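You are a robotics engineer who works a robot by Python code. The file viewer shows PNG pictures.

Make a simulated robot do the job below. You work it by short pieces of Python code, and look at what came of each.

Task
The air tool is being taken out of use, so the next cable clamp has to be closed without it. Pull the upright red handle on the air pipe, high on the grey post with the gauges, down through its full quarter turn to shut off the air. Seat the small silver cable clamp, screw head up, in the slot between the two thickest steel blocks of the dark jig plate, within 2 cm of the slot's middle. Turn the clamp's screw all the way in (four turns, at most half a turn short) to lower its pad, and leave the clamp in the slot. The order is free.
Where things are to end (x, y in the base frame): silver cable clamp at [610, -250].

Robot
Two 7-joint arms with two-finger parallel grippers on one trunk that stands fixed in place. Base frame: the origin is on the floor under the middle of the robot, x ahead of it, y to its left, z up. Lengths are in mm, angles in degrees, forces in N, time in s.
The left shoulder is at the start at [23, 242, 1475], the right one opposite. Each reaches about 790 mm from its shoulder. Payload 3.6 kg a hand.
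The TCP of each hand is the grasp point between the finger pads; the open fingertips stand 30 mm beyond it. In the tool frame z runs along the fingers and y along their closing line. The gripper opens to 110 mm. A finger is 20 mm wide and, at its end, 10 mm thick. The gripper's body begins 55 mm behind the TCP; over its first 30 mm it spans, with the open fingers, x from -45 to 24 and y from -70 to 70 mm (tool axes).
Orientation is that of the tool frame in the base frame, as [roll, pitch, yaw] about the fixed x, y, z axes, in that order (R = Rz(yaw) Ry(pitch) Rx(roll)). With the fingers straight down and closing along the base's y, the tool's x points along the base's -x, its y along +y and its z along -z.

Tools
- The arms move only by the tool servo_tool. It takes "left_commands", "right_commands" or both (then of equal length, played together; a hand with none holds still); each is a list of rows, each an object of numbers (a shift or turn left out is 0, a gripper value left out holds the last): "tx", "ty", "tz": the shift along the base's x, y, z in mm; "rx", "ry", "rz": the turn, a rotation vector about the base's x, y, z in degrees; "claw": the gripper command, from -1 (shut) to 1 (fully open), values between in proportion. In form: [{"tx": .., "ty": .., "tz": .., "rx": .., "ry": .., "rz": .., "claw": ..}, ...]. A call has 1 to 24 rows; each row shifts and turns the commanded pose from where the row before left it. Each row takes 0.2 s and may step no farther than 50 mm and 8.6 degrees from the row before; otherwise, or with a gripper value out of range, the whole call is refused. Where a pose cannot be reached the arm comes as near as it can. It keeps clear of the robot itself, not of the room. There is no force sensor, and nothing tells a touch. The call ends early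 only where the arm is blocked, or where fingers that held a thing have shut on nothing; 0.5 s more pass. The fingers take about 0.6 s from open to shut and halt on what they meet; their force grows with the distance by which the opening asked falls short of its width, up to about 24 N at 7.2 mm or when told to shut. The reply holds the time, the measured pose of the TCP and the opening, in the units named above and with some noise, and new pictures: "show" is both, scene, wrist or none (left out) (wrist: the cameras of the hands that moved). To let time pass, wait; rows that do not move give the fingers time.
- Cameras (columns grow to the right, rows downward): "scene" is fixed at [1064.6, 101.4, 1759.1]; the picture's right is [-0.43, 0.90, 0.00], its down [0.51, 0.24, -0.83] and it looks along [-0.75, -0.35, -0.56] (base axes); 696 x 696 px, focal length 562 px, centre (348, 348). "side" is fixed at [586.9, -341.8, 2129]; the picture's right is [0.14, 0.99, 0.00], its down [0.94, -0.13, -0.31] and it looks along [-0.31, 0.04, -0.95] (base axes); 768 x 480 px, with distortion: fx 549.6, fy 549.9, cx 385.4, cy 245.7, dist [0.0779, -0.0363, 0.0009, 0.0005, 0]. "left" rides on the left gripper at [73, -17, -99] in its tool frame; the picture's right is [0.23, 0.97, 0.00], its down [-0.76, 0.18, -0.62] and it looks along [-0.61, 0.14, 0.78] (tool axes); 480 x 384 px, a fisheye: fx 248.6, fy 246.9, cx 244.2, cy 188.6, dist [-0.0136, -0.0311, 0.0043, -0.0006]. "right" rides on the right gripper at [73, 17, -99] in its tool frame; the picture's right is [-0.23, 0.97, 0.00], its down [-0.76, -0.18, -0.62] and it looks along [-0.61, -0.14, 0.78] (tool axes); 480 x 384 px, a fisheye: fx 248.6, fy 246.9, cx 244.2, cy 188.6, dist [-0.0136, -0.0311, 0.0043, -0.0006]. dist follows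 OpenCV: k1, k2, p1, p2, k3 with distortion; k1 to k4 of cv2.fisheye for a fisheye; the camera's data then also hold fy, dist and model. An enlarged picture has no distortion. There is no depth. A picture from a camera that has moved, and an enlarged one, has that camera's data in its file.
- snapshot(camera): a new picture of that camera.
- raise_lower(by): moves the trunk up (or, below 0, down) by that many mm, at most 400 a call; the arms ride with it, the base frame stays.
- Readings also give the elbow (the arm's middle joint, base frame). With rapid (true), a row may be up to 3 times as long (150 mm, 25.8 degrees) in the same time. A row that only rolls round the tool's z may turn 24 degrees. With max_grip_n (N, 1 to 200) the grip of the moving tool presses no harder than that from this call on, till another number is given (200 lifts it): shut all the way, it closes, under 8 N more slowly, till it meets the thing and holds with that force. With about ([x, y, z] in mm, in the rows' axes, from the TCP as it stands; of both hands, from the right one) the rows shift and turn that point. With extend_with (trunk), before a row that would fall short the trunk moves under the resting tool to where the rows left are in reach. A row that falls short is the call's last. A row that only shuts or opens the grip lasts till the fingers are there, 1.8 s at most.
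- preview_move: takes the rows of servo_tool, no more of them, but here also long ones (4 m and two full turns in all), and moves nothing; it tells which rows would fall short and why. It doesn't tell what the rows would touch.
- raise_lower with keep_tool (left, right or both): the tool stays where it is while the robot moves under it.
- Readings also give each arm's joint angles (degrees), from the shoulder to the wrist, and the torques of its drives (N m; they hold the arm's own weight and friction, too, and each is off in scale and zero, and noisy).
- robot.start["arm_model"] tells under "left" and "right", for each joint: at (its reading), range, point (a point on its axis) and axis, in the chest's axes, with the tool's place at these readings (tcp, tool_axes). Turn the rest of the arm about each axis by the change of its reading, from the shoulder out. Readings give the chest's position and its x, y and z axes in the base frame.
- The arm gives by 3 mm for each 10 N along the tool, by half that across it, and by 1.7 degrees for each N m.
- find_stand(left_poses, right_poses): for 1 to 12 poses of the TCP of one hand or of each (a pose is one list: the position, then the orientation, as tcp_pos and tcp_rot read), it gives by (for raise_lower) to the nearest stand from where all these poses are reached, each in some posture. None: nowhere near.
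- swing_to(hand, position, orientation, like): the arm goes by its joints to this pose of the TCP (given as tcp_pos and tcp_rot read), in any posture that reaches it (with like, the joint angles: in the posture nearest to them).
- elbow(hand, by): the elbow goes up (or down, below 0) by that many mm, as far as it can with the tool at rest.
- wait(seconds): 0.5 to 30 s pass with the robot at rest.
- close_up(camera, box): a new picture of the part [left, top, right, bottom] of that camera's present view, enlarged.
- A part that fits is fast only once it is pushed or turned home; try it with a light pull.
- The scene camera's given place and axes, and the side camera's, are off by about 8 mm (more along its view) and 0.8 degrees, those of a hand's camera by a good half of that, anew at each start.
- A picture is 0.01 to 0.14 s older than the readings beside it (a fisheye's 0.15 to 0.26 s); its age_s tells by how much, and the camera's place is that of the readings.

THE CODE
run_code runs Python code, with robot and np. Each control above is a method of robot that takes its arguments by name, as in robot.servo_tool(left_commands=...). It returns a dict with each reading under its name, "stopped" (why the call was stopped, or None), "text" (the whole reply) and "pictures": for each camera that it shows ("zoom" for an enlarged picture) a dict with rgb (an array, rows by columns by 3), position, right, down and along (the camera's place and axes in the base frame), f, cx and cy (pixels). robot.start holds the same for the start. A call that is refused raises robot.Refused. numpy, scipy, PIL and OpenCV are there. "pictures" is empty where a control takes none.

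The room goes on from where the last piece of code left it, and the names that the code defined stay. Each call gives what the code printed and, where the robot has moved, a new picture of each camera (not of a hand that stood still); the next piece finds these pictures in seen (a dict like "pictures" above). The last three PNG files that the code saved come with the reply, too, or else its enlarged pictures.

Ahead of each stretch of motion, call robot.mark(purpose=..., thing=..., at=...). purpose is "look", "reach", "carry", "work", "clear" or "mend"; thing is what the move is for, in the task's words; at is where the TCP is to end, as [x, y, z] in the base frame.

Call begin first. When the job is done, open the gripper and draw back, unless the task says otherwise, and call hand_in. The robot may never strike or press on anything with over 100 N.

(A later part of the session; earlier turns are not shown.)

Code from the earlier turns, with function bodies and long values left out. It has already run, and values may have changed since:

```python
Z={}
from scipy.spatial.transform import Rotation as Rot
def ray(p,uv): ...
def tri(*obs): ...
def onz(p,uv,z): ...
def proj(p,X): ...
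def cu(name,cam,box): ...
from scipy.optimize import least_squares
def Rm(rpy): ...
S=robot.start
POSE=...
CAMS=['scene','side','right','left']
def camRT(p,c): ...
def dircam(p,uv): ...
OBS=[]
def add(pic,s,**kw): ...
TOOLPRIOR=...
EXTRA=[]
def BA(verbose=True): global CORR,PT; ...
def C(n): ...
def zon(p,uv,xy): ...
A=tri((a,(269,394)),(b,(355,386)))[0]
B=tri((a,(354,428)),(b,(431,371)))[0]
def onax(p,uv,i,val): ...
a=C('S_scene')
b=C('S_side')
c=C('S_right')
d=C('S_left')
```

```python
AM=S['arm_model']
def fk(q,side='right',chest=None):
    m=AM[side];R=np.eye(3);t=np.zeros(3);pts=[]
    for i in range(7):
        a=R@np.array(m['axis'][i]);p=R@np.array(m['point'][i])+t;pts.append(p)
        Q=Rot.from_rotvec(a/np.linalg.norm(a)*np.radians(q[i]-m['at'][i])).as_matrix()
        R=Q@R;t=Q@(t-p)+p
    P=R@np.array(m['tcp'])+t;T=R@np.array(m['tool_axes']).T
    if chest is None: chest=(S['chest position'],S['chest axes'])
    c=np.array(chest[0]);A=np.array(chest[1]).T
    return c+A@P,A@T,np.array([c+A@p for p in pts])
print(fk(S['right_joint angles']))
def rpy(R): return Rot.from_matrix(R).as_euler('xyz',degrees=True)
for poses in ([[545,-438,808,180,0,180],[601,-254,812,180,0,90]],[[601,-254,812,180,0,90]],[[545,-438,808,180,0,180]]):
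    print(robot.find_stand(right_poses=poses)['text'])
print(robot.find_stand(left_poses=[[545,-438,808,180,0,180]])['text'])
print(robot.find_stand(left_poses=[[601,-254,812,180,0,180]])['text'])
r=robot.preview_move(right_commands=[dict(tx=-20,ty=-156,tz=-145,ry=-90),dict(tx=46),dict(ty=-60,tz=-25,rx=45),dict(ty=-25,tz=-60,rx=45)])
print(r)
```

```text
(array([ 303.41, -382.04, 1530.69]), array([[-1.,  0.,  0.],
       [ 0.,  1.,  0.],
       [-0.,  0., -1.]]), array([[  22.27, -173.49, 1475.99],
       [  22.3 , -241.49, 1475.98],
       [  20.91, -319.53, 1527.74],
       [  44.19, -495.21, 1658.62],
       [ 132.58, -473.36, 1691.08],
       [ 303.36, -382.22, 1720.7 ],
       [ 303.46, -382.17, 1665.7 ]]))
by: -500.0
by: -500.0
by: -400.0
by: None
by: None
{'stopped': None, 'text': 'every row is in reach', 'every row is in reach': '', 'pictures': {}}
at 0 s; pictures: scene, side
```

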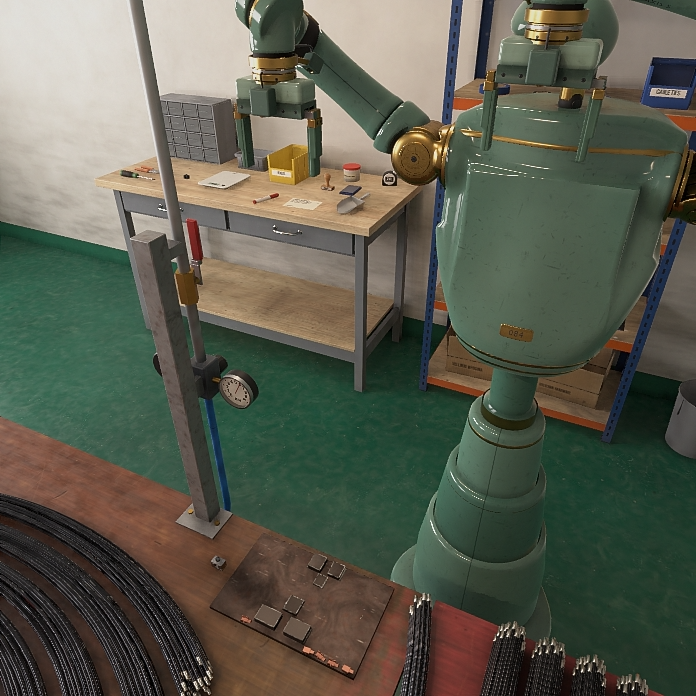

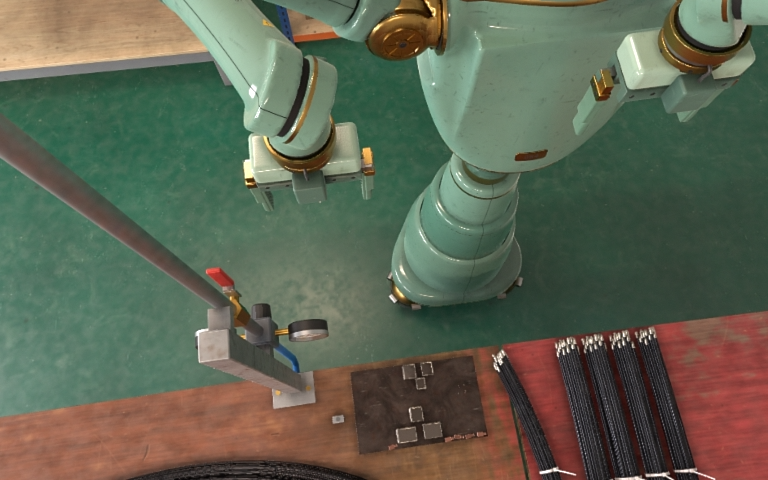

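```python
RNG=np.array(AM['right']['range'])
def perr(q,P,R,chest):
    p,T,_=fk(q,chest=chest)
    return np.r_[P-p,np.degrees(Rot.from_matrix(R@T.T).as_rotvec())*4]
def ikstep(q,P,R,chest=None):
    q0=np.array(q,float)
    s=least_squares(lambda x:np.r_[perr(x,P,R,chest),0.05*(x-q0)],np.clip(q0,RNG[:,0]+.1,RNG[:,1]-.1),bounds=(RNG[:,0],RNG[:,1]))
    return s.x,np.linalg.norm(s.fun[:6])
def simpath(q,way,chest=None,n=8):
    P0,R0,_=fk(q,chest=chest);U,_,V=np.linalg.svd(R0);R0=U@V
    for P,R in way:
        rv=Rot.from_matrix(R@R0.T).as_rotvec();P=np.array(P,float);em=0
        for k in range(1,n+1):
            q,e=ikstep(q,P0+(P-P0)*k/n,Rot.from_rotvec(rv*k/n).as_matrix()@R0,chest);em=max(em,e)
        P0,R0=P,R
        print(P.round(0),q.round(0),round(em,1),'elbow',fk(q,chest=chest)[2][3].round(0))
    return q
def RV(x=0,y=0,z=0): return Rot.from_rotvec(np.radians([x,y,z])).as_matrix()
DOWN=np.diag([-1.,1,-1])
PIV=np.array([351.5,-538.4,1300.5])
for tilt in (90,60):
  for sgn in (1,-1):
    print('tilt',tilt,'dir',sgn)
    Rg=RV(y=-tilt)@DOWN; G=np.array([351.5,-538.4,1388])-Rg[:,2]*17
    way=[(G-Rg[:,2]*50,Rg),(G,Rg)]+[(PIV+RV(x=sgn*a)@(G-PIV),RV(x=sgn*a)@Rg) for a in(30,60,90)]
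    simpath(S['right_joint angles'],way)
print(robot.preview_move(right_commands=[dict(tx=-20,ty=-156,tz=-145,ry=-90),dict(tx=46),dict(ty=60,tz=-25,rx=-45),dict(ty=25,tz=-60,rx=-45)])['text'])
```

```text
tilt 90 dir 1
[ 284. -538. 1388.] [ 128.  147. -114.  128.  -78.   28.  131.] 0.6 elbow [-165. -434. 1314.]
[ 334. -538. 1388.] [ 128.  136. -121.  124.  -87.   17.  146.] 0.0 elbow [-133. -475. 1337.]
[ 334. -582. 1376.] [ 135.  137. -121.  114.  -72.   26.  154.] 0.0 elbow [-118. -474. 1318.]
[ 334. -614. 1344.] [ 139.  137. -125.  105.  -62.   31.  166.] 0.0 elbow [-105. -472. 1306.]
[ 334. -626. 1300.] [ 137.  135. -131.   97.  -38.   29.  172.] 0.0 elbow [-105. -479. 1316.]
tilt 90 dir -1
[ 284. -538. 1388.] [ 128.  147. -114.  128.  -78.   28.  131.] 0.6 elbow [-165. -434. 1314.]
[ 334. -538. 1388.] [ 128.  136. -121.  124.  -87.   17.  146.] 0.0 elbow [-133. -475. 1337.]
[ 334. -495. 1376.] [ 129.  139. -126.  132. -116.   15.  143.] 0.0 elbow [-139. -465. 1326.]
[ 334. -463. 1344.] [ 131.  142. -135.  135. -138.   12.  128.] 0.0 elbow [-142. -449. 1308.]
[ 334. -451. 1300.] [ 132.  144. -144.  132. -155.    5.  112.] 0.0 elbow [-145. -438. 1298.]
tilt 60 dir 1
[ 293. -538. 1422.] [ 99. 129. -85. 128. -98.  50. 165.] 0.2 elbow [-151. -502. 1451.]
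[ 337. -538. 1396.] [ 103.  122.  -94.  124. -107.   46.  172.] 0.1 elbow [-113. -522. 1444.]
[ 337. -586. 1384.] [ 115.  119. -103.  103.  -74.   56.  154.] 0.0 elbow [ -92. -527. 1418.]
[ 337. -622. 1348.] [ 127.  116. -120.   82.  -52.   69.  145.] 0.0 elbow [ -61. -533. 1397.]
[ 337. -634. 1300.] [ 144.  115. -145.   64.  -35.   82.  144.] 0.0 elbow [ -28. -531. 1368.]
tilt 60 dir -1
[ 293. -538. 1422.] [ 99. 129. -85. 128. -98.  50. 165.] 0.2 elbow [-151. -502. 1451.]
[ 337. -538. 1396.] [ 103.  122.  -94.  124. -107.   46.  172.] 0.1 elbow [-113. -522. 1444.]
[ 337. -490. 1384.] [ 125.  124. -114.  142. -156.   67.  172.] 0.1 elbow [ -95. -516. 1381.]
[ 337. -455. 1348.] [ 149.  147. -133.  144. -164.   63.  124.] 50.0 elbow [ -93. -429. 1253.]
[ 337. -442. 1300.] [ 140.  147. -139.  137. -164.   33.  108.] 91.4 elbow [-125. -428. 1271.]
every row is in reach
at 0 s; pictures: scene, side
```

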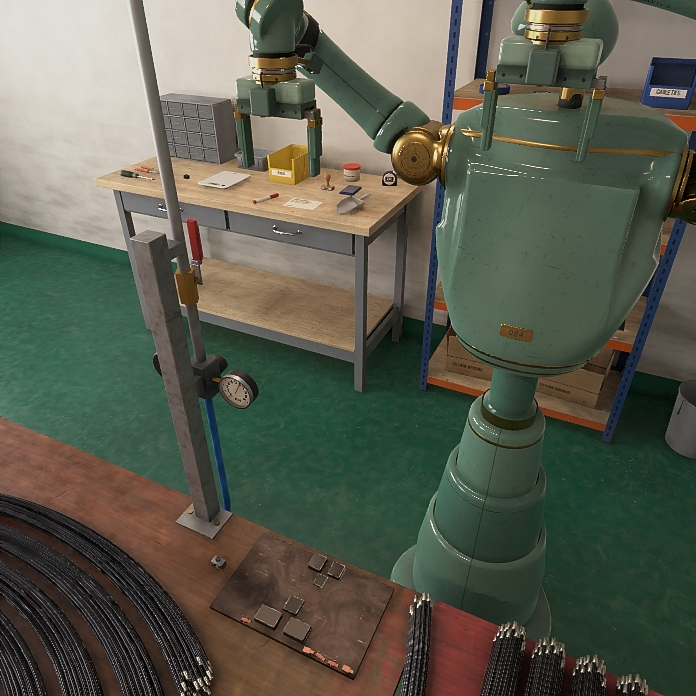

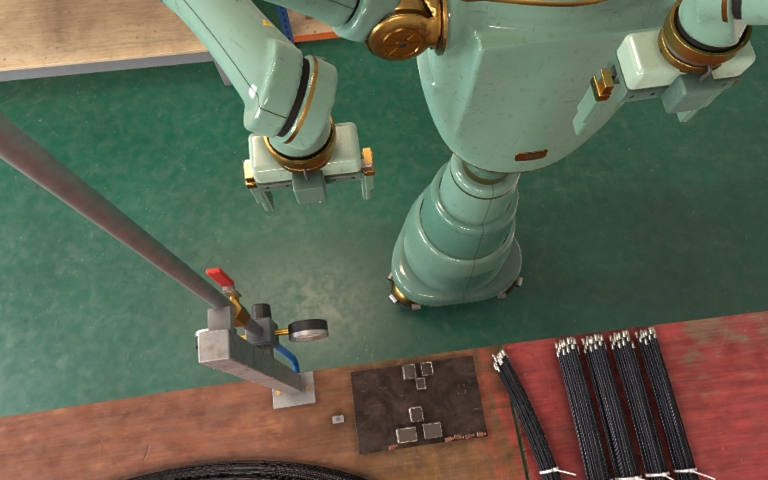

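```python
def chest_at(by): return (np.array(S['chest position'])+[0,0,by],S['chest axes'])
def ik_sw(P,R,chest,sw,q0):
    # sw: elbow swivel, 0 = out (right), 90 = up, -90 = down
    def f(x):
        _,_,pts=fk(x,chest=chest)
        return np.r_[perr(x,P,R,chest),(swivel(pts)-sw)*.5]
    s=least_squares(f,q0,bounds=(RNG[:,0],RNG[:,1]));return s.x,np.linalg.norm(s.fun)
def swivel(pts):
    u=pts[5]-pts[1];u/=np.linalg.norm(u);o=np.cross(u,[0,0,1]);o/=np.linalg.norm(o);up=np.cross(o,u);e=pts[3]-pts[1]
    return np.degrees(np.arctan2(e@up,e@o))
th=np.linspace(0,2*np.pi,24)
GA=np.array([[x,-455+33*np.cos(t),1102+33*np.sin(t)] for t in th for x in(376,404)])
PO=np.array([[x,-519,z] for x in(435,474) for z in range(770,1420,10)])
def clear(pts):
    L=np.concatenate([np.linspace(pts[1],pts[3],20),np.linspace(pts[3],pts[4],8),np.linspace(pts[4],pts[5],20)])
    return [round(np.linalg.norm(L[:,None]-O[None],axis=2).min()) for O in(GA,PO)]
rng=np.random.default_rng(0)
for by in(-500,-550):
  for P,R in(([545,-438,809],RV(z=-90)@DOWN),([601,-254,815],DOWN)):
    for sw in(30,0,-30,-60):
        found=[]
        for k in range(8):
            q0=np.array([60,30,-40,40,rng.uniform(-120,120),rng.choice([-120,120]),rng.uniform(-150,150)])
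            q,e=ik_sw(np.array(P,float),R,chest_at(by),sw,q0)
            if e<.5 and not any(abs(q-g).max()<3 for g in found): found.append(q)
        for q in found: print(by,P,sw,q.round(0),clear(fk(q,chest=chest_at(by))[2]))
```

```text
-500 [545, -438, 809] 30 [ 111.   42. -130.   55.  146.  -94.  123.] [35, 72]
-500 [545, -438, 809] 30 [ 111.   42. -130.   55.  -90.   94. -113.] [35, 72]
-500 [545, -438, 809] 0 [  94.   47.  -91.   55.  128. -112.  135.] [75, 65]
-500 [545, -438, 809] -30 [  76.   43.  -52.   55.  114. -135.  145.] [107, 71]
-500 [545, -438, 809] -60 [  66.   32.  -19.   55.  144.  159. -165.] [128, 87]
-500 [601, -254, 815] 30 [ 104.   19. -122.   43.  149.  -98.   48.] [122, 205]
-500 [601, -254, 815] 30 [ 104.   19. -122.   43.  -91.   98.  168.] [122, 205]
-500 [601, -254, 815] 0 [  93.   22.  -90.   43.  128. -113.   58.] [135, 195]
-500 [601, -254, 815] -30 [  83.   19.  -58.   43.  110. -130.   66.] [168, 205]
-500 [601, -254, 815] -60 [  75.   11.  -28.   43.   92. -147.   70.] [207, 232]
-500 [601, -254, 815] -60 [ 75.  11. -28.  43. 154. 147. 132.] [207, 232]
-550 [545, -438, 809] 30 [ 116.   41. -132.   53.  151. -100.  124.] [51, 75]
-550 [545, -438, 809] 30 [ 116.   41. -132.   53.  -91.  100. -118.] [51, 75]
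-550 [545, -438, 809] 0 [ 100.   46.  -94.   53.  134. -119.  138.] [86, 67]
-550 [545, -438, 809] 0 [ 100.   46.  -94.   53. -127.  119. -123.] [86, 67]
-550 [545, -438, 809] -30 [  83.   42.  -55.   53.  122. -142.  150.] [115, 72]
-550 [601, -254, 815] 30 [ 108.   18. -122.   40.  154. -106.   50.] [137, 211]
-550 [601, -254, 815] 30 [ 108.   18. -122.   40.  -93.  106.  163.] [137, 210]
-550 [601, -254, 815] 0 [  98.   20.  -90.   40.  134. -120.   61.] [150, 201]
-550 [601, -254, 815] -30 [  88.   18.  -59.   40.  116. -137.   69.] [181, 209]
-550 [601, -254, 815] -60 [ 82.  11. -28.  40. 147. 155. 124.] [215, 234]
-550 [601, -254, 815] -60 [  82.   11.  -28.   40.   99. -155.   76.] [215, 234]
at 0 s; pictures: none, as the robot has not moved
```

```python
CUR={'P':np.array(S['right_tcp_pos'],float),'R':Rm(S['right_tcp_rot'])}
LAST=S
def claw(w): return float(np.clip(w/55-1,-1,1))
def rows_for(poses,cl=None,start=None):
    P,R=start if start else (CUR['P'],CUR['R']);rows=[]
    for i,(p,r) in enumerate(poses):
        d=np.array(p)-P;rv=np.degrees(Rot.from_matrix(r@R.T).as_rotvec())
        row=dict(zip(['tx','ty','tz','rx','ry','rz'],[float(x) for x in np.r_[d,rv]]))
        if cl is not None:
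            c=cl[i] if isinstance(cl,(list,tuple)) else cl
            if c is not None: row['claw']=c
        rows.append(row);P,R=np.array(p,float),r
    return rows
def path(pts,R1=None,step=35,astep=7.5,start=None,nmin=2,ease=.35):
    # Bezier through control points pts (last = goal), eased
    P0,R0=start if start else (CUR['P'],CUR['R'])
    R1=R0 if R1 is None else R1
    cp=np.array([P0]+[np.array(p,float) for p in pts])
    def bz(t):
        c=cp
        while len(c)>1: c=c[:-1]*(1-t)+c[1:]*t
        return c[0]
    rv=Rot.from_matrix(R1@R0.T).as_rotvec()
    for n in range(nmin,200):
        t=np.arange(0,n+1)/n;s=t-ease*np.sin(2*np.pi*t)/(2*np.pi)
        Ps=np.array([bz(x) for x in s])
        if np.linalg.norm(np.diff(Ps,axis=0),axis=1).max()<=step and np.diff(s).max()*np.degrees(np.linalg.norm(rv))<=astep: break
    return [(Ps[k],Rot.from_rotvec(rv*s[k]).as_matrix()@R0) for k in range(1,n+1)]
def rep(r):
    print('stop',r['stopped'],'t',r['clock'],'tcp',r['right_tcp_pos'],r['right_tcp_rot'],'w',r['right_grip_width'])
    print('  cmd',CUR['P'].round(1),'rot err',np.degrees(Rot.from_matrix(Rm(r['right_tcp_rot'])@CUR['R'].T).as_rotvec()).round(1),'q',r['right_joint angles'],'tau',r['right_joint torques'],'elbow',r['right_elbow'],'chest',r['chest position'])
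def run(poses,cl=None,quiet=False,**kw):
    global LAST
    rows=rows_for(poses,cl)
    r=robot.servo_tool(right_commands=rows,**kw);LAST=r
    if r['stopped']: CUR['P'],CUR['R']=np.array(r['right_tcp_pos']),Rm(r['right_tcp_rot']);print(r['text'])
    else: CUR['P'],CUR['R']=np.array(poses[-1][0],float),poses[-1][1]
    if not quiet: rep(r)
    return r
def prev(poses):
    k=max(1,int(np.ceil(len(poses)/24)));ps=poses[::-1][::k][::-1]
    return robot.preview_move(right_commands=rows_for(ps))['text']
for tilt in (60,70,80):
  Rg=RV(y=-tilt)@DOWN; G=np.array([351.5,-538.4,1388])-Rg[:,2]*17
  p1=path([G-Rg[:,2]*50+[-15,40,40],G-Rg[:,2]*50],Rg)+[(G,Rg)]
  for sgn in (1,-1):
    arc=[(PIV+RV(x=sgn*a)@(G-PIV),RV(x=sgn*a)@Rg) for a in range(12,97,12)]
    e=arc[-1];back=[(e[0]-e[1][:,2]*50,e[1])]
    up=path([[330,-300,1400],[430,-250,1420]],RV(z=-90)@DOWN,start=back[0])
    print(tilt,sgn,len(p1),prev(p1+arc),'|',prev(p1+arc+back+up))
```

```text
60 1 12 every row is in reach | right hand would fall short: row 17, 18, 19, 20, 21 (row 17: joint 2, 7 at its end (1 is at the shoulder); short by 36.0 mm and 8.0 degrees; another posture of the arm reaches the last pose; with extend_with the robot looks for a place from which the rows are in reach)
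60 -1 12 right hand would fall short: row 15, 16, 17, 18, 19, 20 (row 15: joint 4, 5, 7 at its end (1 is at the shoulder); short by 4.0 mm and 2.0 degrees; another posture of the arm reaches the last pose; with extend_with the robot looks for a place from which the rows are in reach) | right hand would fall short: row 5, 6, 7, 8, 9, 10, 11, 12, 13, 14, 15, 16, 17 (row 5: joint 4, 5, 7 at its end (1 is at the shoulder); short by 4.0 mm and 2.0 degrees; another posture of the arm reaches the last pose; with extend_with the robot looks for a place from which the rows are in reach)
70 1 14 every row is in reach | right hand would fall short: row 18 (row 18: joint 2, 7 at its end (1 is at the shoulder); short by 34.0 mm and 8.0 degrees; another posture of the arm reaches the last pose; with extend_with the robot looks for a place from which the rows are in reach)
70 -1 14 right hand would fall short: row 18, 19, 20, 21, 22 (row 18: joint 4, 5 at its end (1 is at the shoulder); short by 11.0 mm and 6.0 degrees; another posture of the arm reaches the last pose; with extend_with the robot looks for a place from which the rows are in reach) | right hand would fall short: row 6, 7, 8, 9, 10, 11, 12, 13, 14, 15, 16, 17, 18 (row 6: joint 4, 5 at its end (1 is at the shoulder); short by 11.0 mm and 6.0 degrees; another posture of the arm reaches the last pose; with extend_with the robot looks for a place from which the rows are in reach)
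80 1 16 every row is in reach | every row is in reach
80 -1 16 every row is in reach | right hand would fall short: row 10, 11, 12, 13, 14, 15, 16, 17, 18, 19 (row 10: joint 4 at its end (1 is at the shoulder); short by 25.0 mm and 12.0 degrees; another posture of the arm reaches the last pose; with extend_with the robot looks for a place from which the rows are in reach)
at 0 s; pictures: scene, side
```

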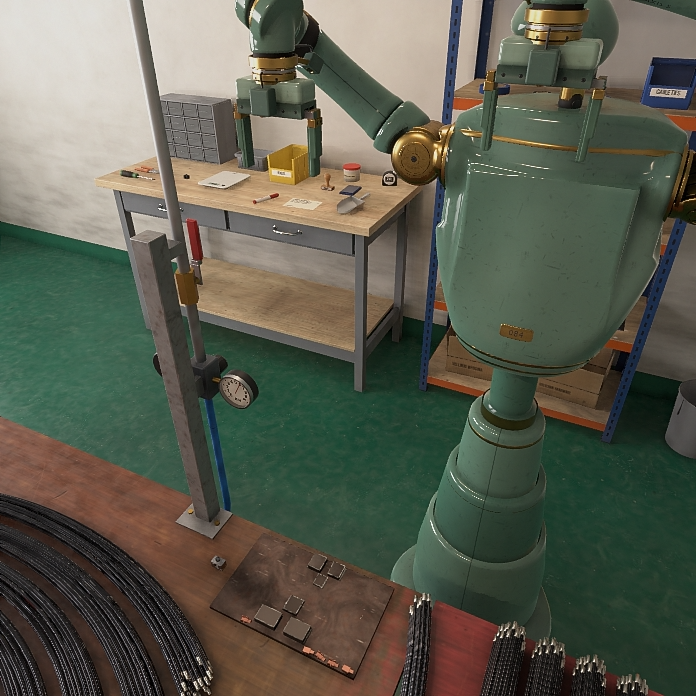

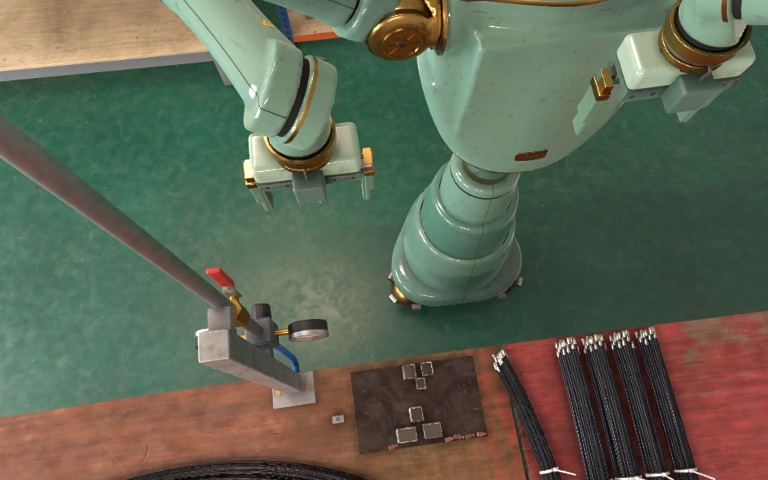

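```python
Rg=RV(y=-80)@DOWN; G=np.array([351.5,-538.4,1388])-Rg[:,2]*17
robot.mark(purpose="reach",thing="red handle",at=G.round(1).tolist())
p1=path([G-Rg[:,2]*42+[-15,30,40],G-Rg[:,2]*42],Rg,astep=8.3)
r=run(p1,claw(55))
cu("r_v3","right",[160,70,320,230]);cu("sd_v3","side",[150,210,310,330]);cu("sc_v3","scene",[150,170,290,310])
```

```text
stop None t 3.3 tcp [294.1, -539.3, 1398.3] [-179.7, 80.4, -179.9] w 54.7
  cmd [ 293.4 -538.4 1398.2] rot err [-0.1 -0.4 -0.2] q [114.2, 138.5, -106.1, 128.9, -88.4, 25.8, 151.6] tau [-4.54, -6.57, 6.17, 1.88, 0.05, -0.45, -0.05] elbow [-169.3, -470.7, 1382.2] chest [2.5, -0.0, 1476.4]
at 3 s; pictures: scene, right, side, r_v3.png, sd_v3.png, sc_v3.png
```

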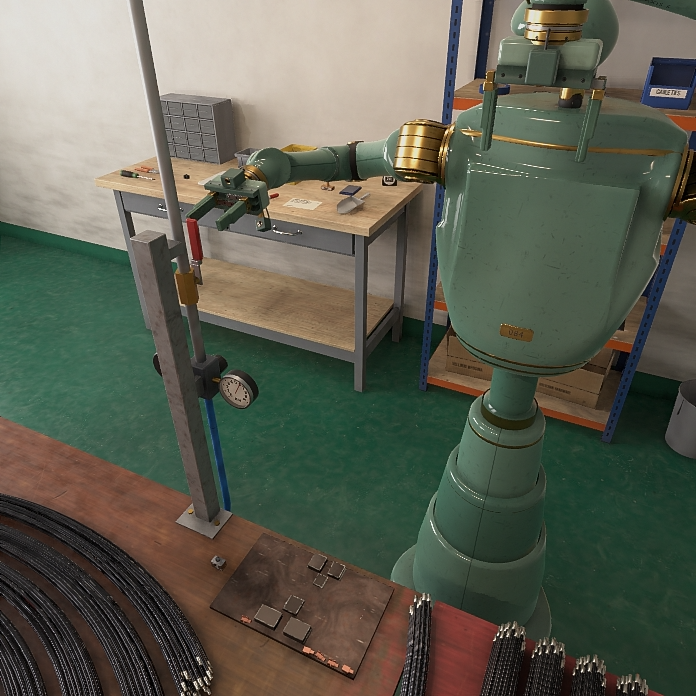

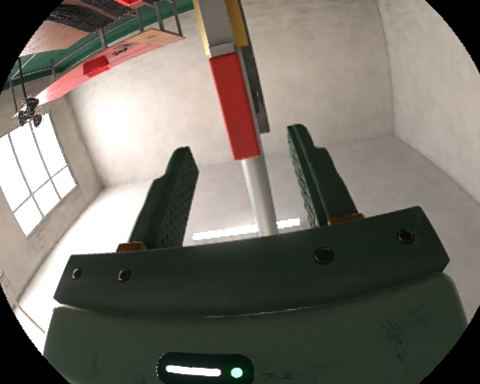

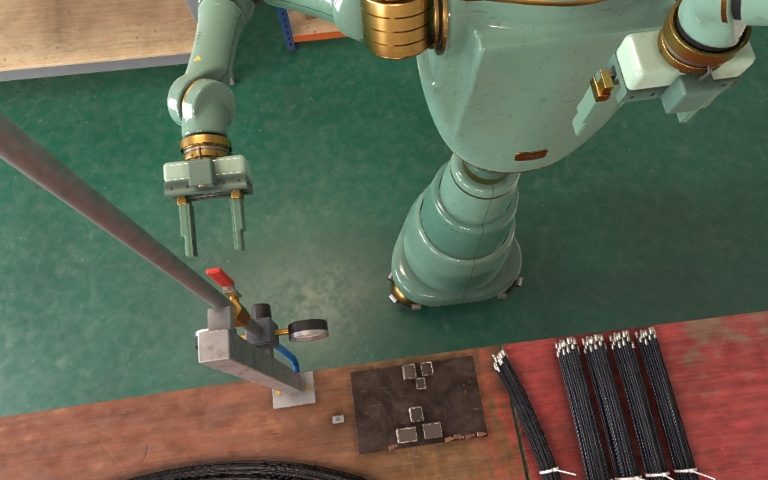

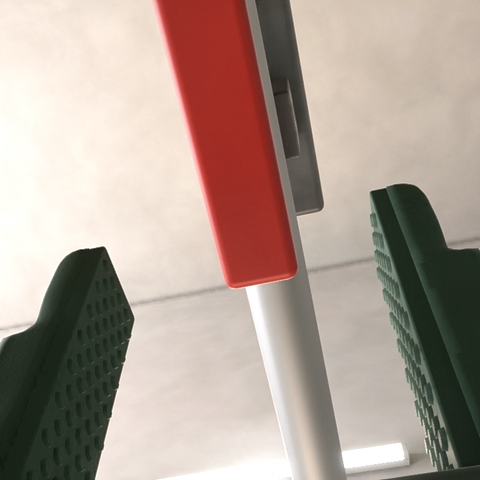

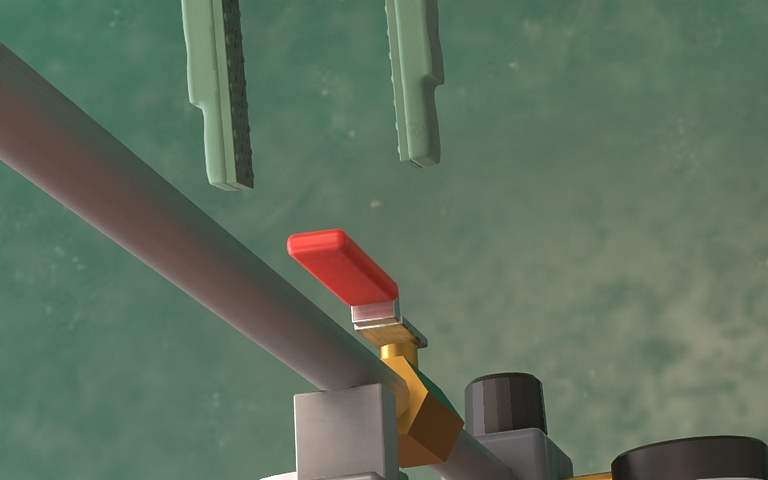

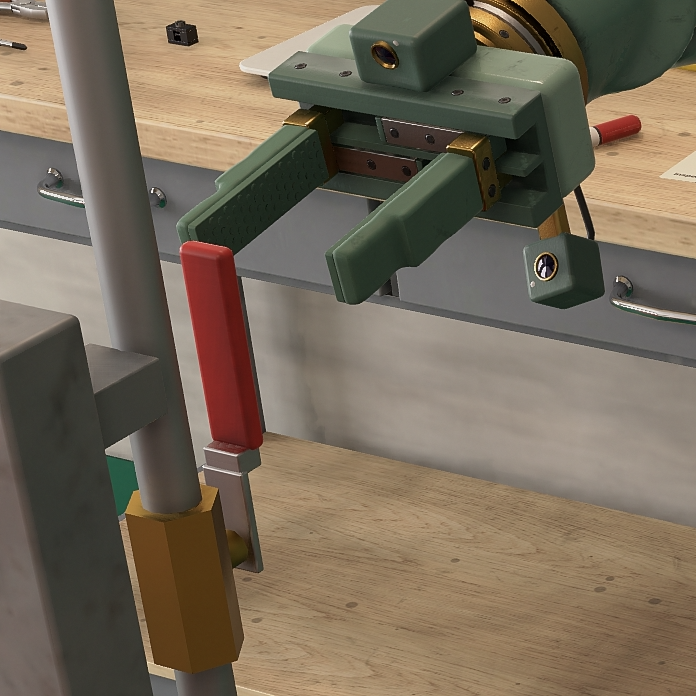

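```python
p=C('r_v3')
print(onax(p,(229,290),0,348.5),onax(p,(297,279),0,349.5))
print(proj(p,[PT['t_mp']]))
Pm=np.array(LAST['right_tcp_pos']);Rr=Rm(LAST['right_tcp_rot'])
F=np.array([Pm+Rr@[x,y,30] for x in(9.5,-9.5) for y in(-28,28)])
for n in('r_v3','sd_v3','sc_v3'): print(n,proj(C(n),F).round(0).tolist())
cu("r_v4","right",[180,0,270,90])
```

```text
[ 348.5  -546.26 1408.75] [ 349.5  -528.06 1409.62]
[[319.71 213.5 ]]
r_v3 [[99.0, 251.0], [357.0, 199.0], [128.0, 321.0], [367.0, 277.0]]
sd_v3 [[251.0, 193.0], [410.0, 173.0], [234.0, 185.0], [397.0, 165.0]]
sc_v3 [[204.0, 275.0], [331.0, 301.0], [191.0, 228.0], [319.0, 253.0]]
at 3 s; pictures: r_v4.png
```

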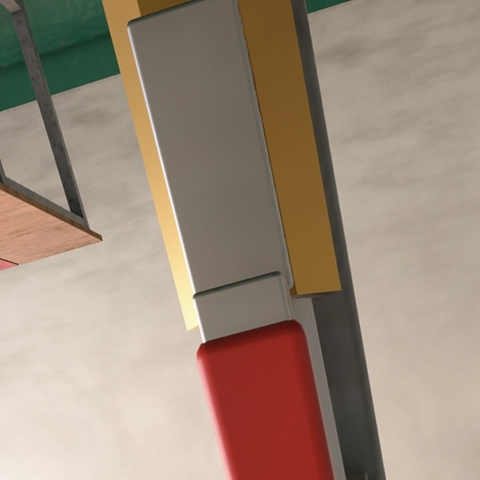

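```python
PIV=np.array([351.5,-538.0,1300.5]);G=np.array([351.5,-538.0,1388])-Rg[:,2]*17
robot.mark(purpose="reach",thing="red handle",at=G.round(1).tolist())
p=path([G],Rg,step=18)
r=run(p+[(G,Rg)],[None]*len(p)+[-1])
cu("sd_v4","side",[180,240,276,300])
def varc(a): return (PIV+RV(x=a)@(G-PIV),RV(x=a)@Rg)
robot.mark(purpose="work",thing="red handle",at=varc(90)[0].round(1).tolist())
r=run([varc(1.2),varc(3)])
cu("sd_v5","side",[180,240,276,300])
```

```text
stop None t 5.1 tcp [335.3, -539.0, 1390.6] [-178.2, 80.2, -178.4] w 19.5
  cmd [ 334.8 -538.  1391. ] rot err [-0.3 -0.2 -0.2] q [113.9, 130.0, -110.4, 126.0, -101.4, 19.4, 168.0] tau [-2.56, -6.06, 5.35, 1.77, 0.29, -0.3, 0.03] elbow [-138.0, -495.5, 1395.4] chest [2.5, -0.3, 1476.4]
stop None t 5.9 tcp [335.6, -539.1, 1390.9] [171.5, 80.1, 171.6] w 19.4
  cmd [ 334.8 -542.7 1390.8] rot err [-1.5 -0.2 -0. ] q [114.0, 129.8, -110.5, 124.9, -96.9, 19.5, 165.2] tau [-1.8, -4.53, 6.78, -0.86, 0.49, -0.46, 0.59] elbow [-136.8, -498.3, 1394.9] chest [2.2, 1.7, 1475.3]
at 6 s; pictures: scene, right, side, sd_v4.png, sd_v5.png
```

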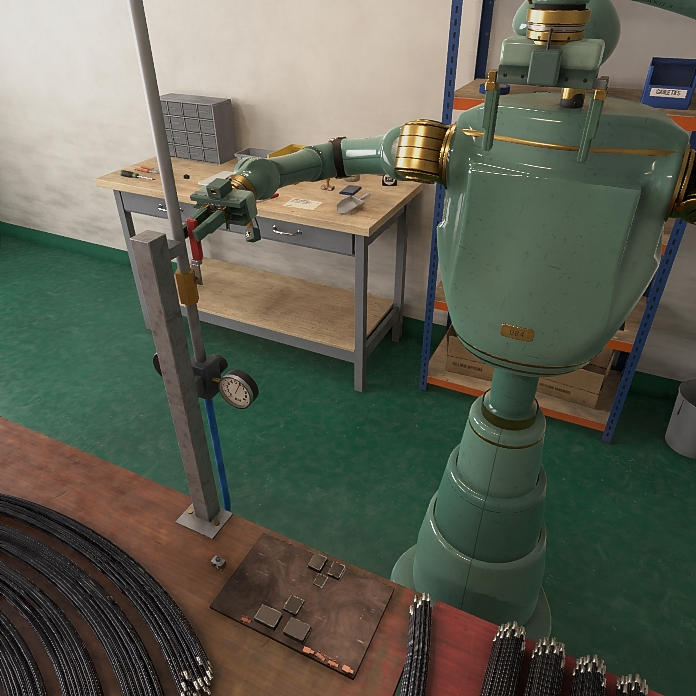

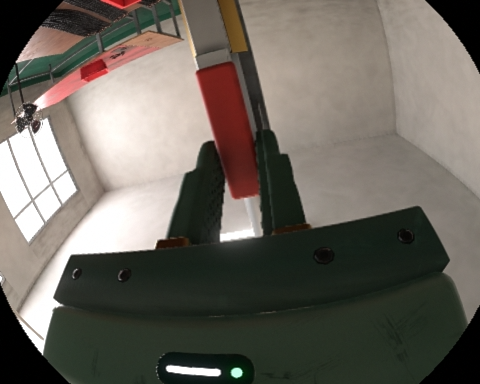

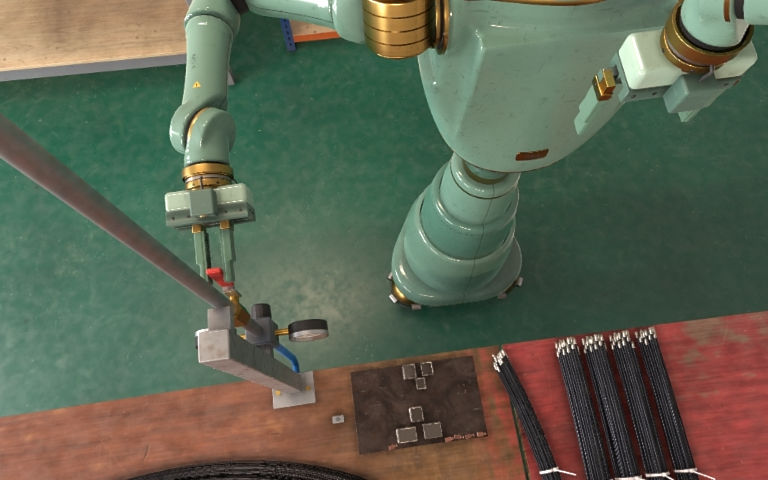

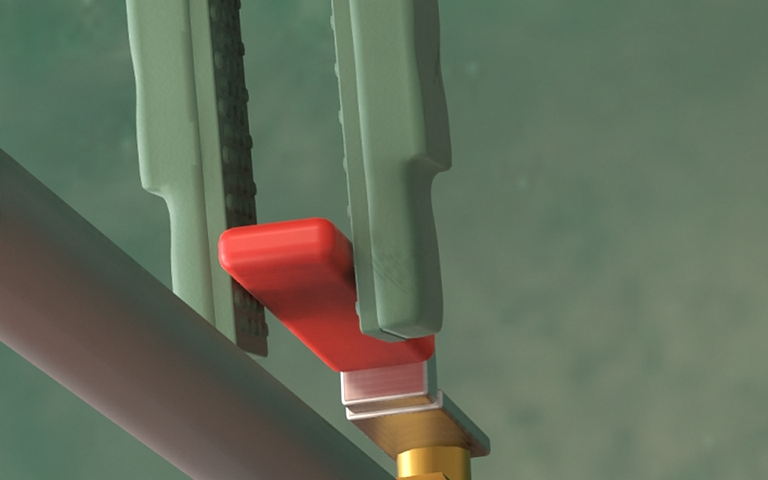

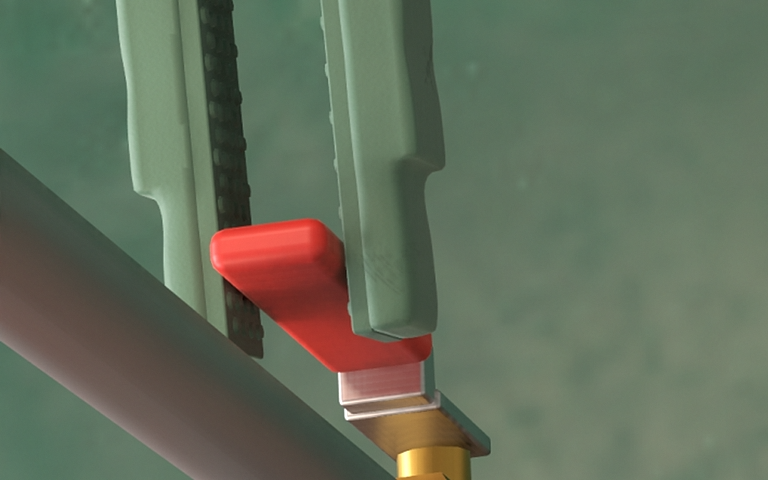

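```python
r=run([varc(4.5),varc(6)])
cu("sd_v6","side",[180,240,276,300])
```

```text
stop None t 6.5 tcp [334.7, -540.0, 1389.0] [154.5, 79.1, 155.2] w 21.0
  cmd [ 334.8 -547.5 1390.5] rot err [-1.3 -0.1  0.3] q [114.6, 129.9, -110.7, 124.0, -92.5, 20.3, 163.3] tau [-0.71, -3.34, 7.64, -3.78, 0.02, -0.91, 0.73] elbow [-134.0, -498.6, 1391.4] chest [2.3, 3.4, 1476.0]
at 7 s; pictures: scene, right, side, sd_v6.png
```

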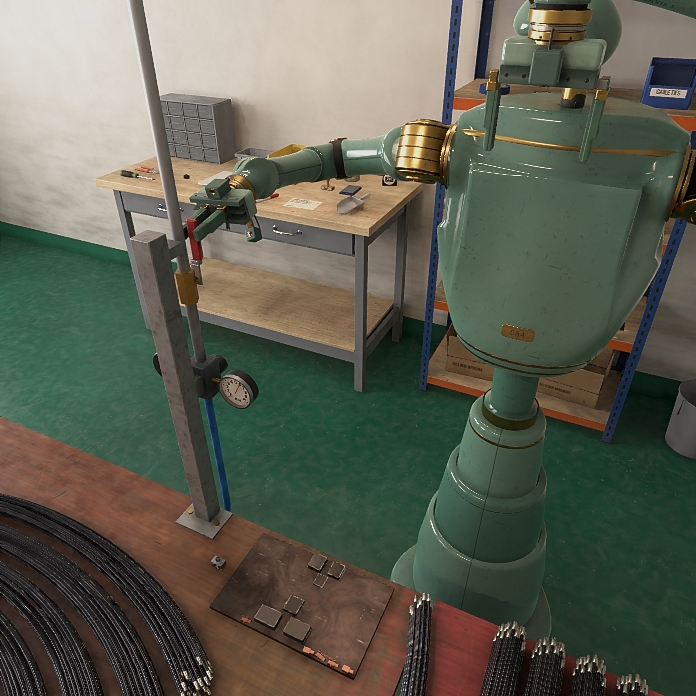

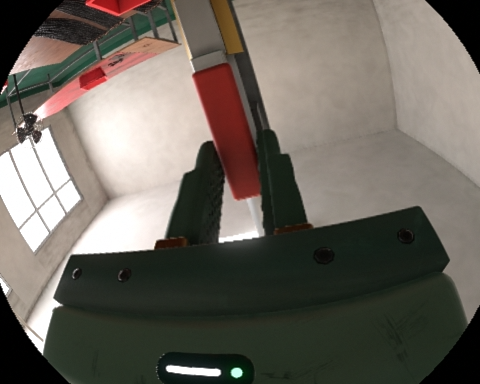

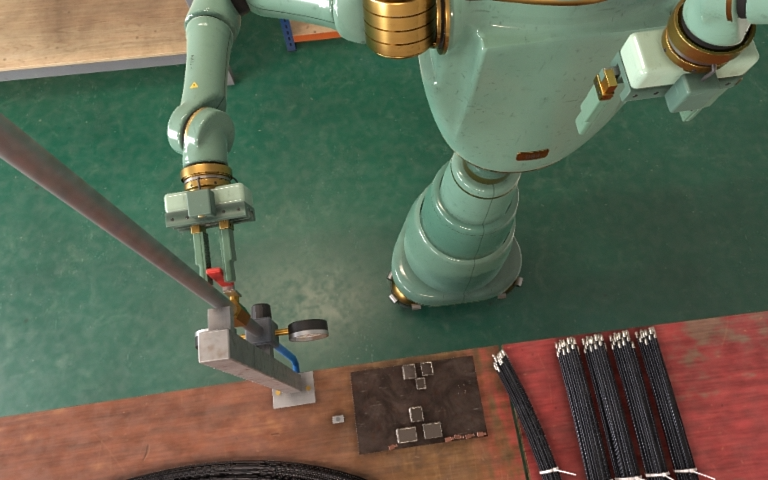

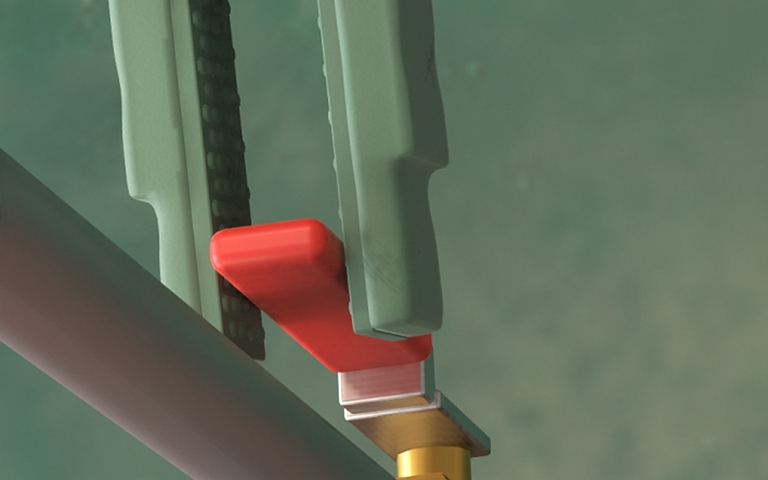

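```python
angs=[3,-1,-6,-12,-18,-24,-30,-36,-42,-48,-54,-60,-66,-72,-78,-83,-87,-90,-93,-96]
arc=[varc(a) for a in angs]
print(prev(arc))
e=arc[-2];back=[(e[0]-e[1][:,2]*35,e[1])]
print(prev(arc[:-1]+back))
q=simpath(LAST['right_joint angles'],[varc(a) for a in(0,-30,-60,-90)]+back)
```

```text
every row is in reach
every row is in reach
[ 335. -538. 1391.] [ 113.  130. -110.  126. -101.   19.  168.] 0.0 elbow [-138. -499. 1397.]
[ 335. -493. 1379.] [ 125.  135. -121.  137. -145.   29.  169.] 0.0 elbow [-136. -481. 1349.]
[ 335. -460. 1346.] [ 138.  146. -137.  141. -164.   33.  139.] 0.0 elbow [-130. -432. 1279.]
[ 335. -448. 1300.] [ 136.  147. -144.  134. -164.   16.  113.] 24.4 elbow [-138. -426. 1280.]
[ 300. -442. 1295.] [ 126.  147. -140.  136. -164.   10.  117.] 35.3 elbow [-169. -427. 1312.]
at 7 s; pictures: scene, side
```

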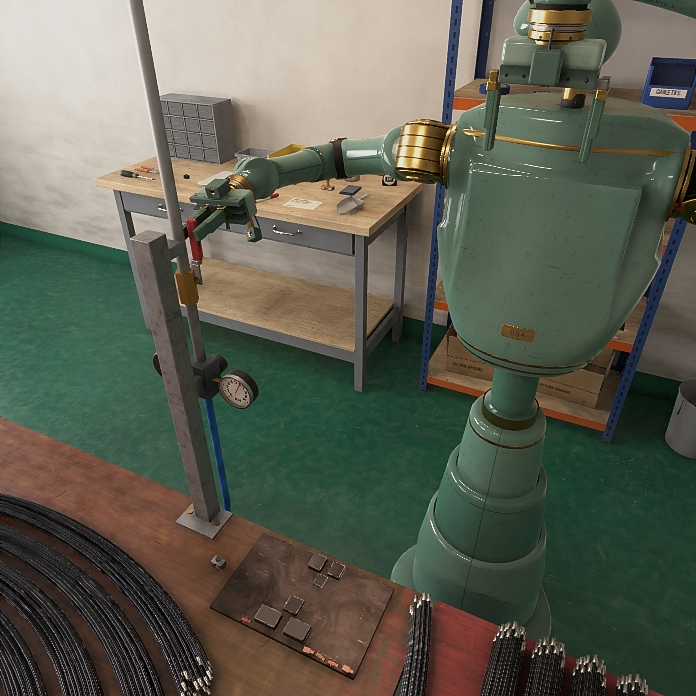

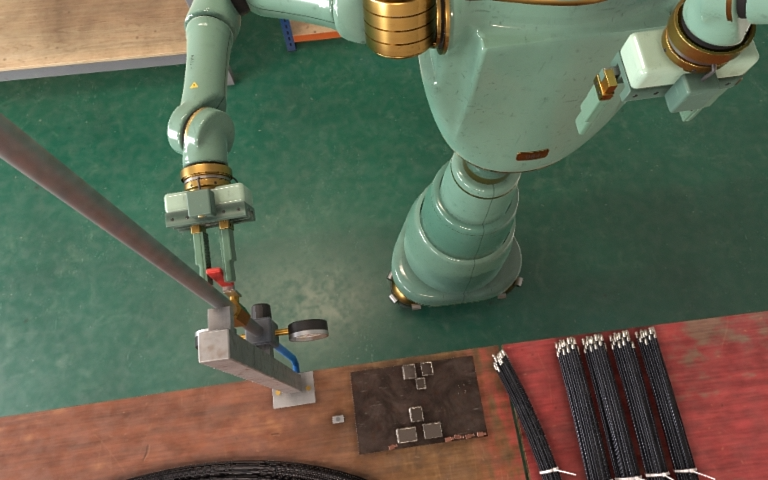

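```python
robot.mark(purpose="work",thing="red handle",at=varc(-90)[0].round(1).tolist())
r=run([varc(a) for a in(2,-2,-6,-10)])
cu("sd_v7","side",[180,240,276,300])
```

```text
stop None t 7.9 tcp [334.0, -524.2, 1388.8] [-135.2, 76.0, -136.2] w 19.7
  cmd [ 334.8 -522.3 1389.6] rot err [ 0.2  0.  -0.1] q [117.8, 131.7, -112.6, 130.2, -118.4, 23.5, 171.8] tau [-2.62, -7.35, 5.09, 3.28, 0.15, -0.41, -0.13] elbow [-136.6, -492.4, 1379.9] chest [3.2, -1.2, 1474.7]
at 8 s; pictures: scene, right, left, side, sd_v7.png
```

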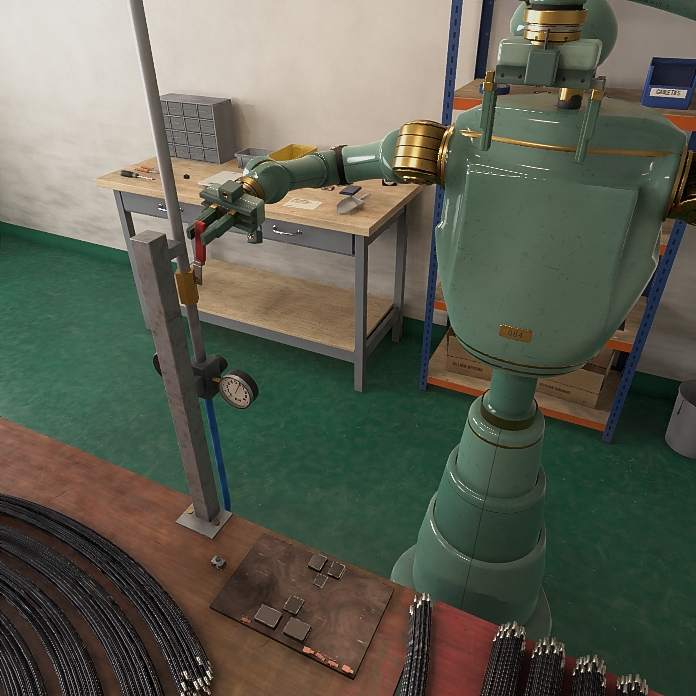

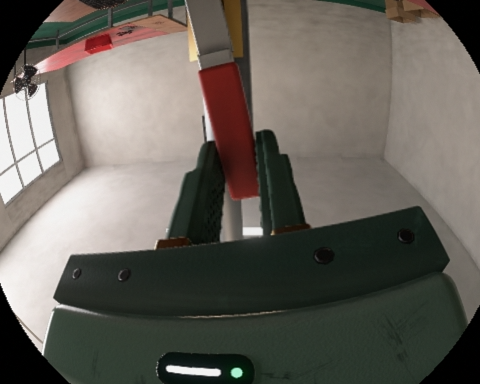

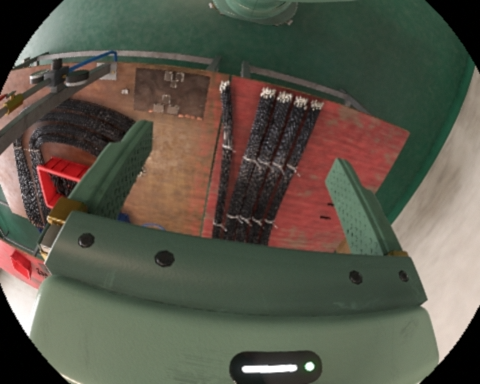

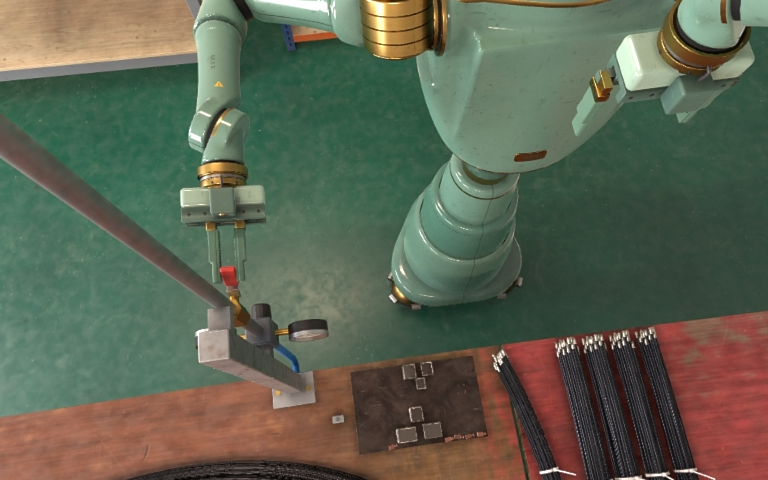

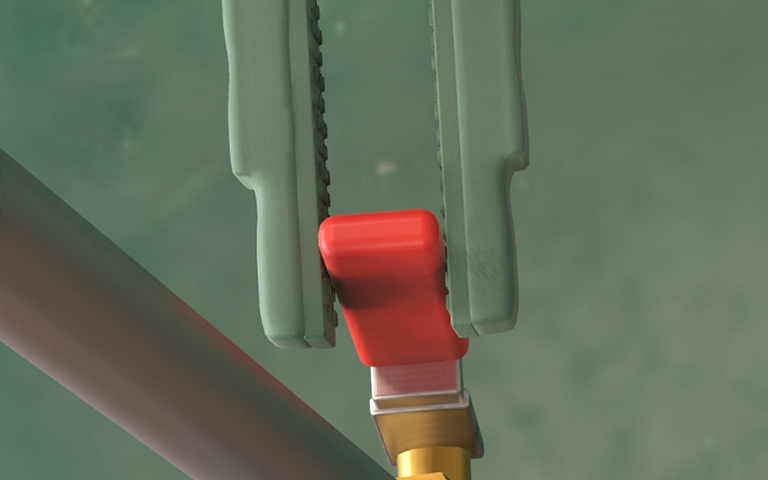

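```python
def varc2(a):
    tl=80+8*np.clip((-a-10)/70,0,1);R=RV(y=-tl)@DOWN;g=np.array([351.5,-538.0,1388])-R[:,2]*17
    return (PIV+RV(x=a)@(g-PIV),RV(x=a)@R)
arc=[varc2(-a) for a in(15,21,27,33,39,45,51,57,63,69,75,80,85,89,91.5)]
t=prev(arc);print(t)
if t.startswith('every'):
    r=run(arc)
    cu("sd_v8","side",[210,250,338,330]);cu("sc_v8","scene",[165,245,275,355])
```

```text
every row is in reach
stop None t 11.3 tcp [335.0, -451.2, 1300.7] [-89.8, -0.5, -92.0] w 19.5
  cmd [ 334.5 -449.9 1298.2] rot err [ 1.  -0.2  0. ] q [133.8, 146.8, -144.5, 132.8, -159.7, 8.2, 112.0] tau [-4.77, -8.66, 1.82, 5.0, -0.41, -0.37, -0.73] elbow [-145.0, -429.7, 1285.3] chest [2.0, -1.2, 1475.3]
at 11 s; pictures: scene, right, side, sd_v8.png, sc_v8.png
```

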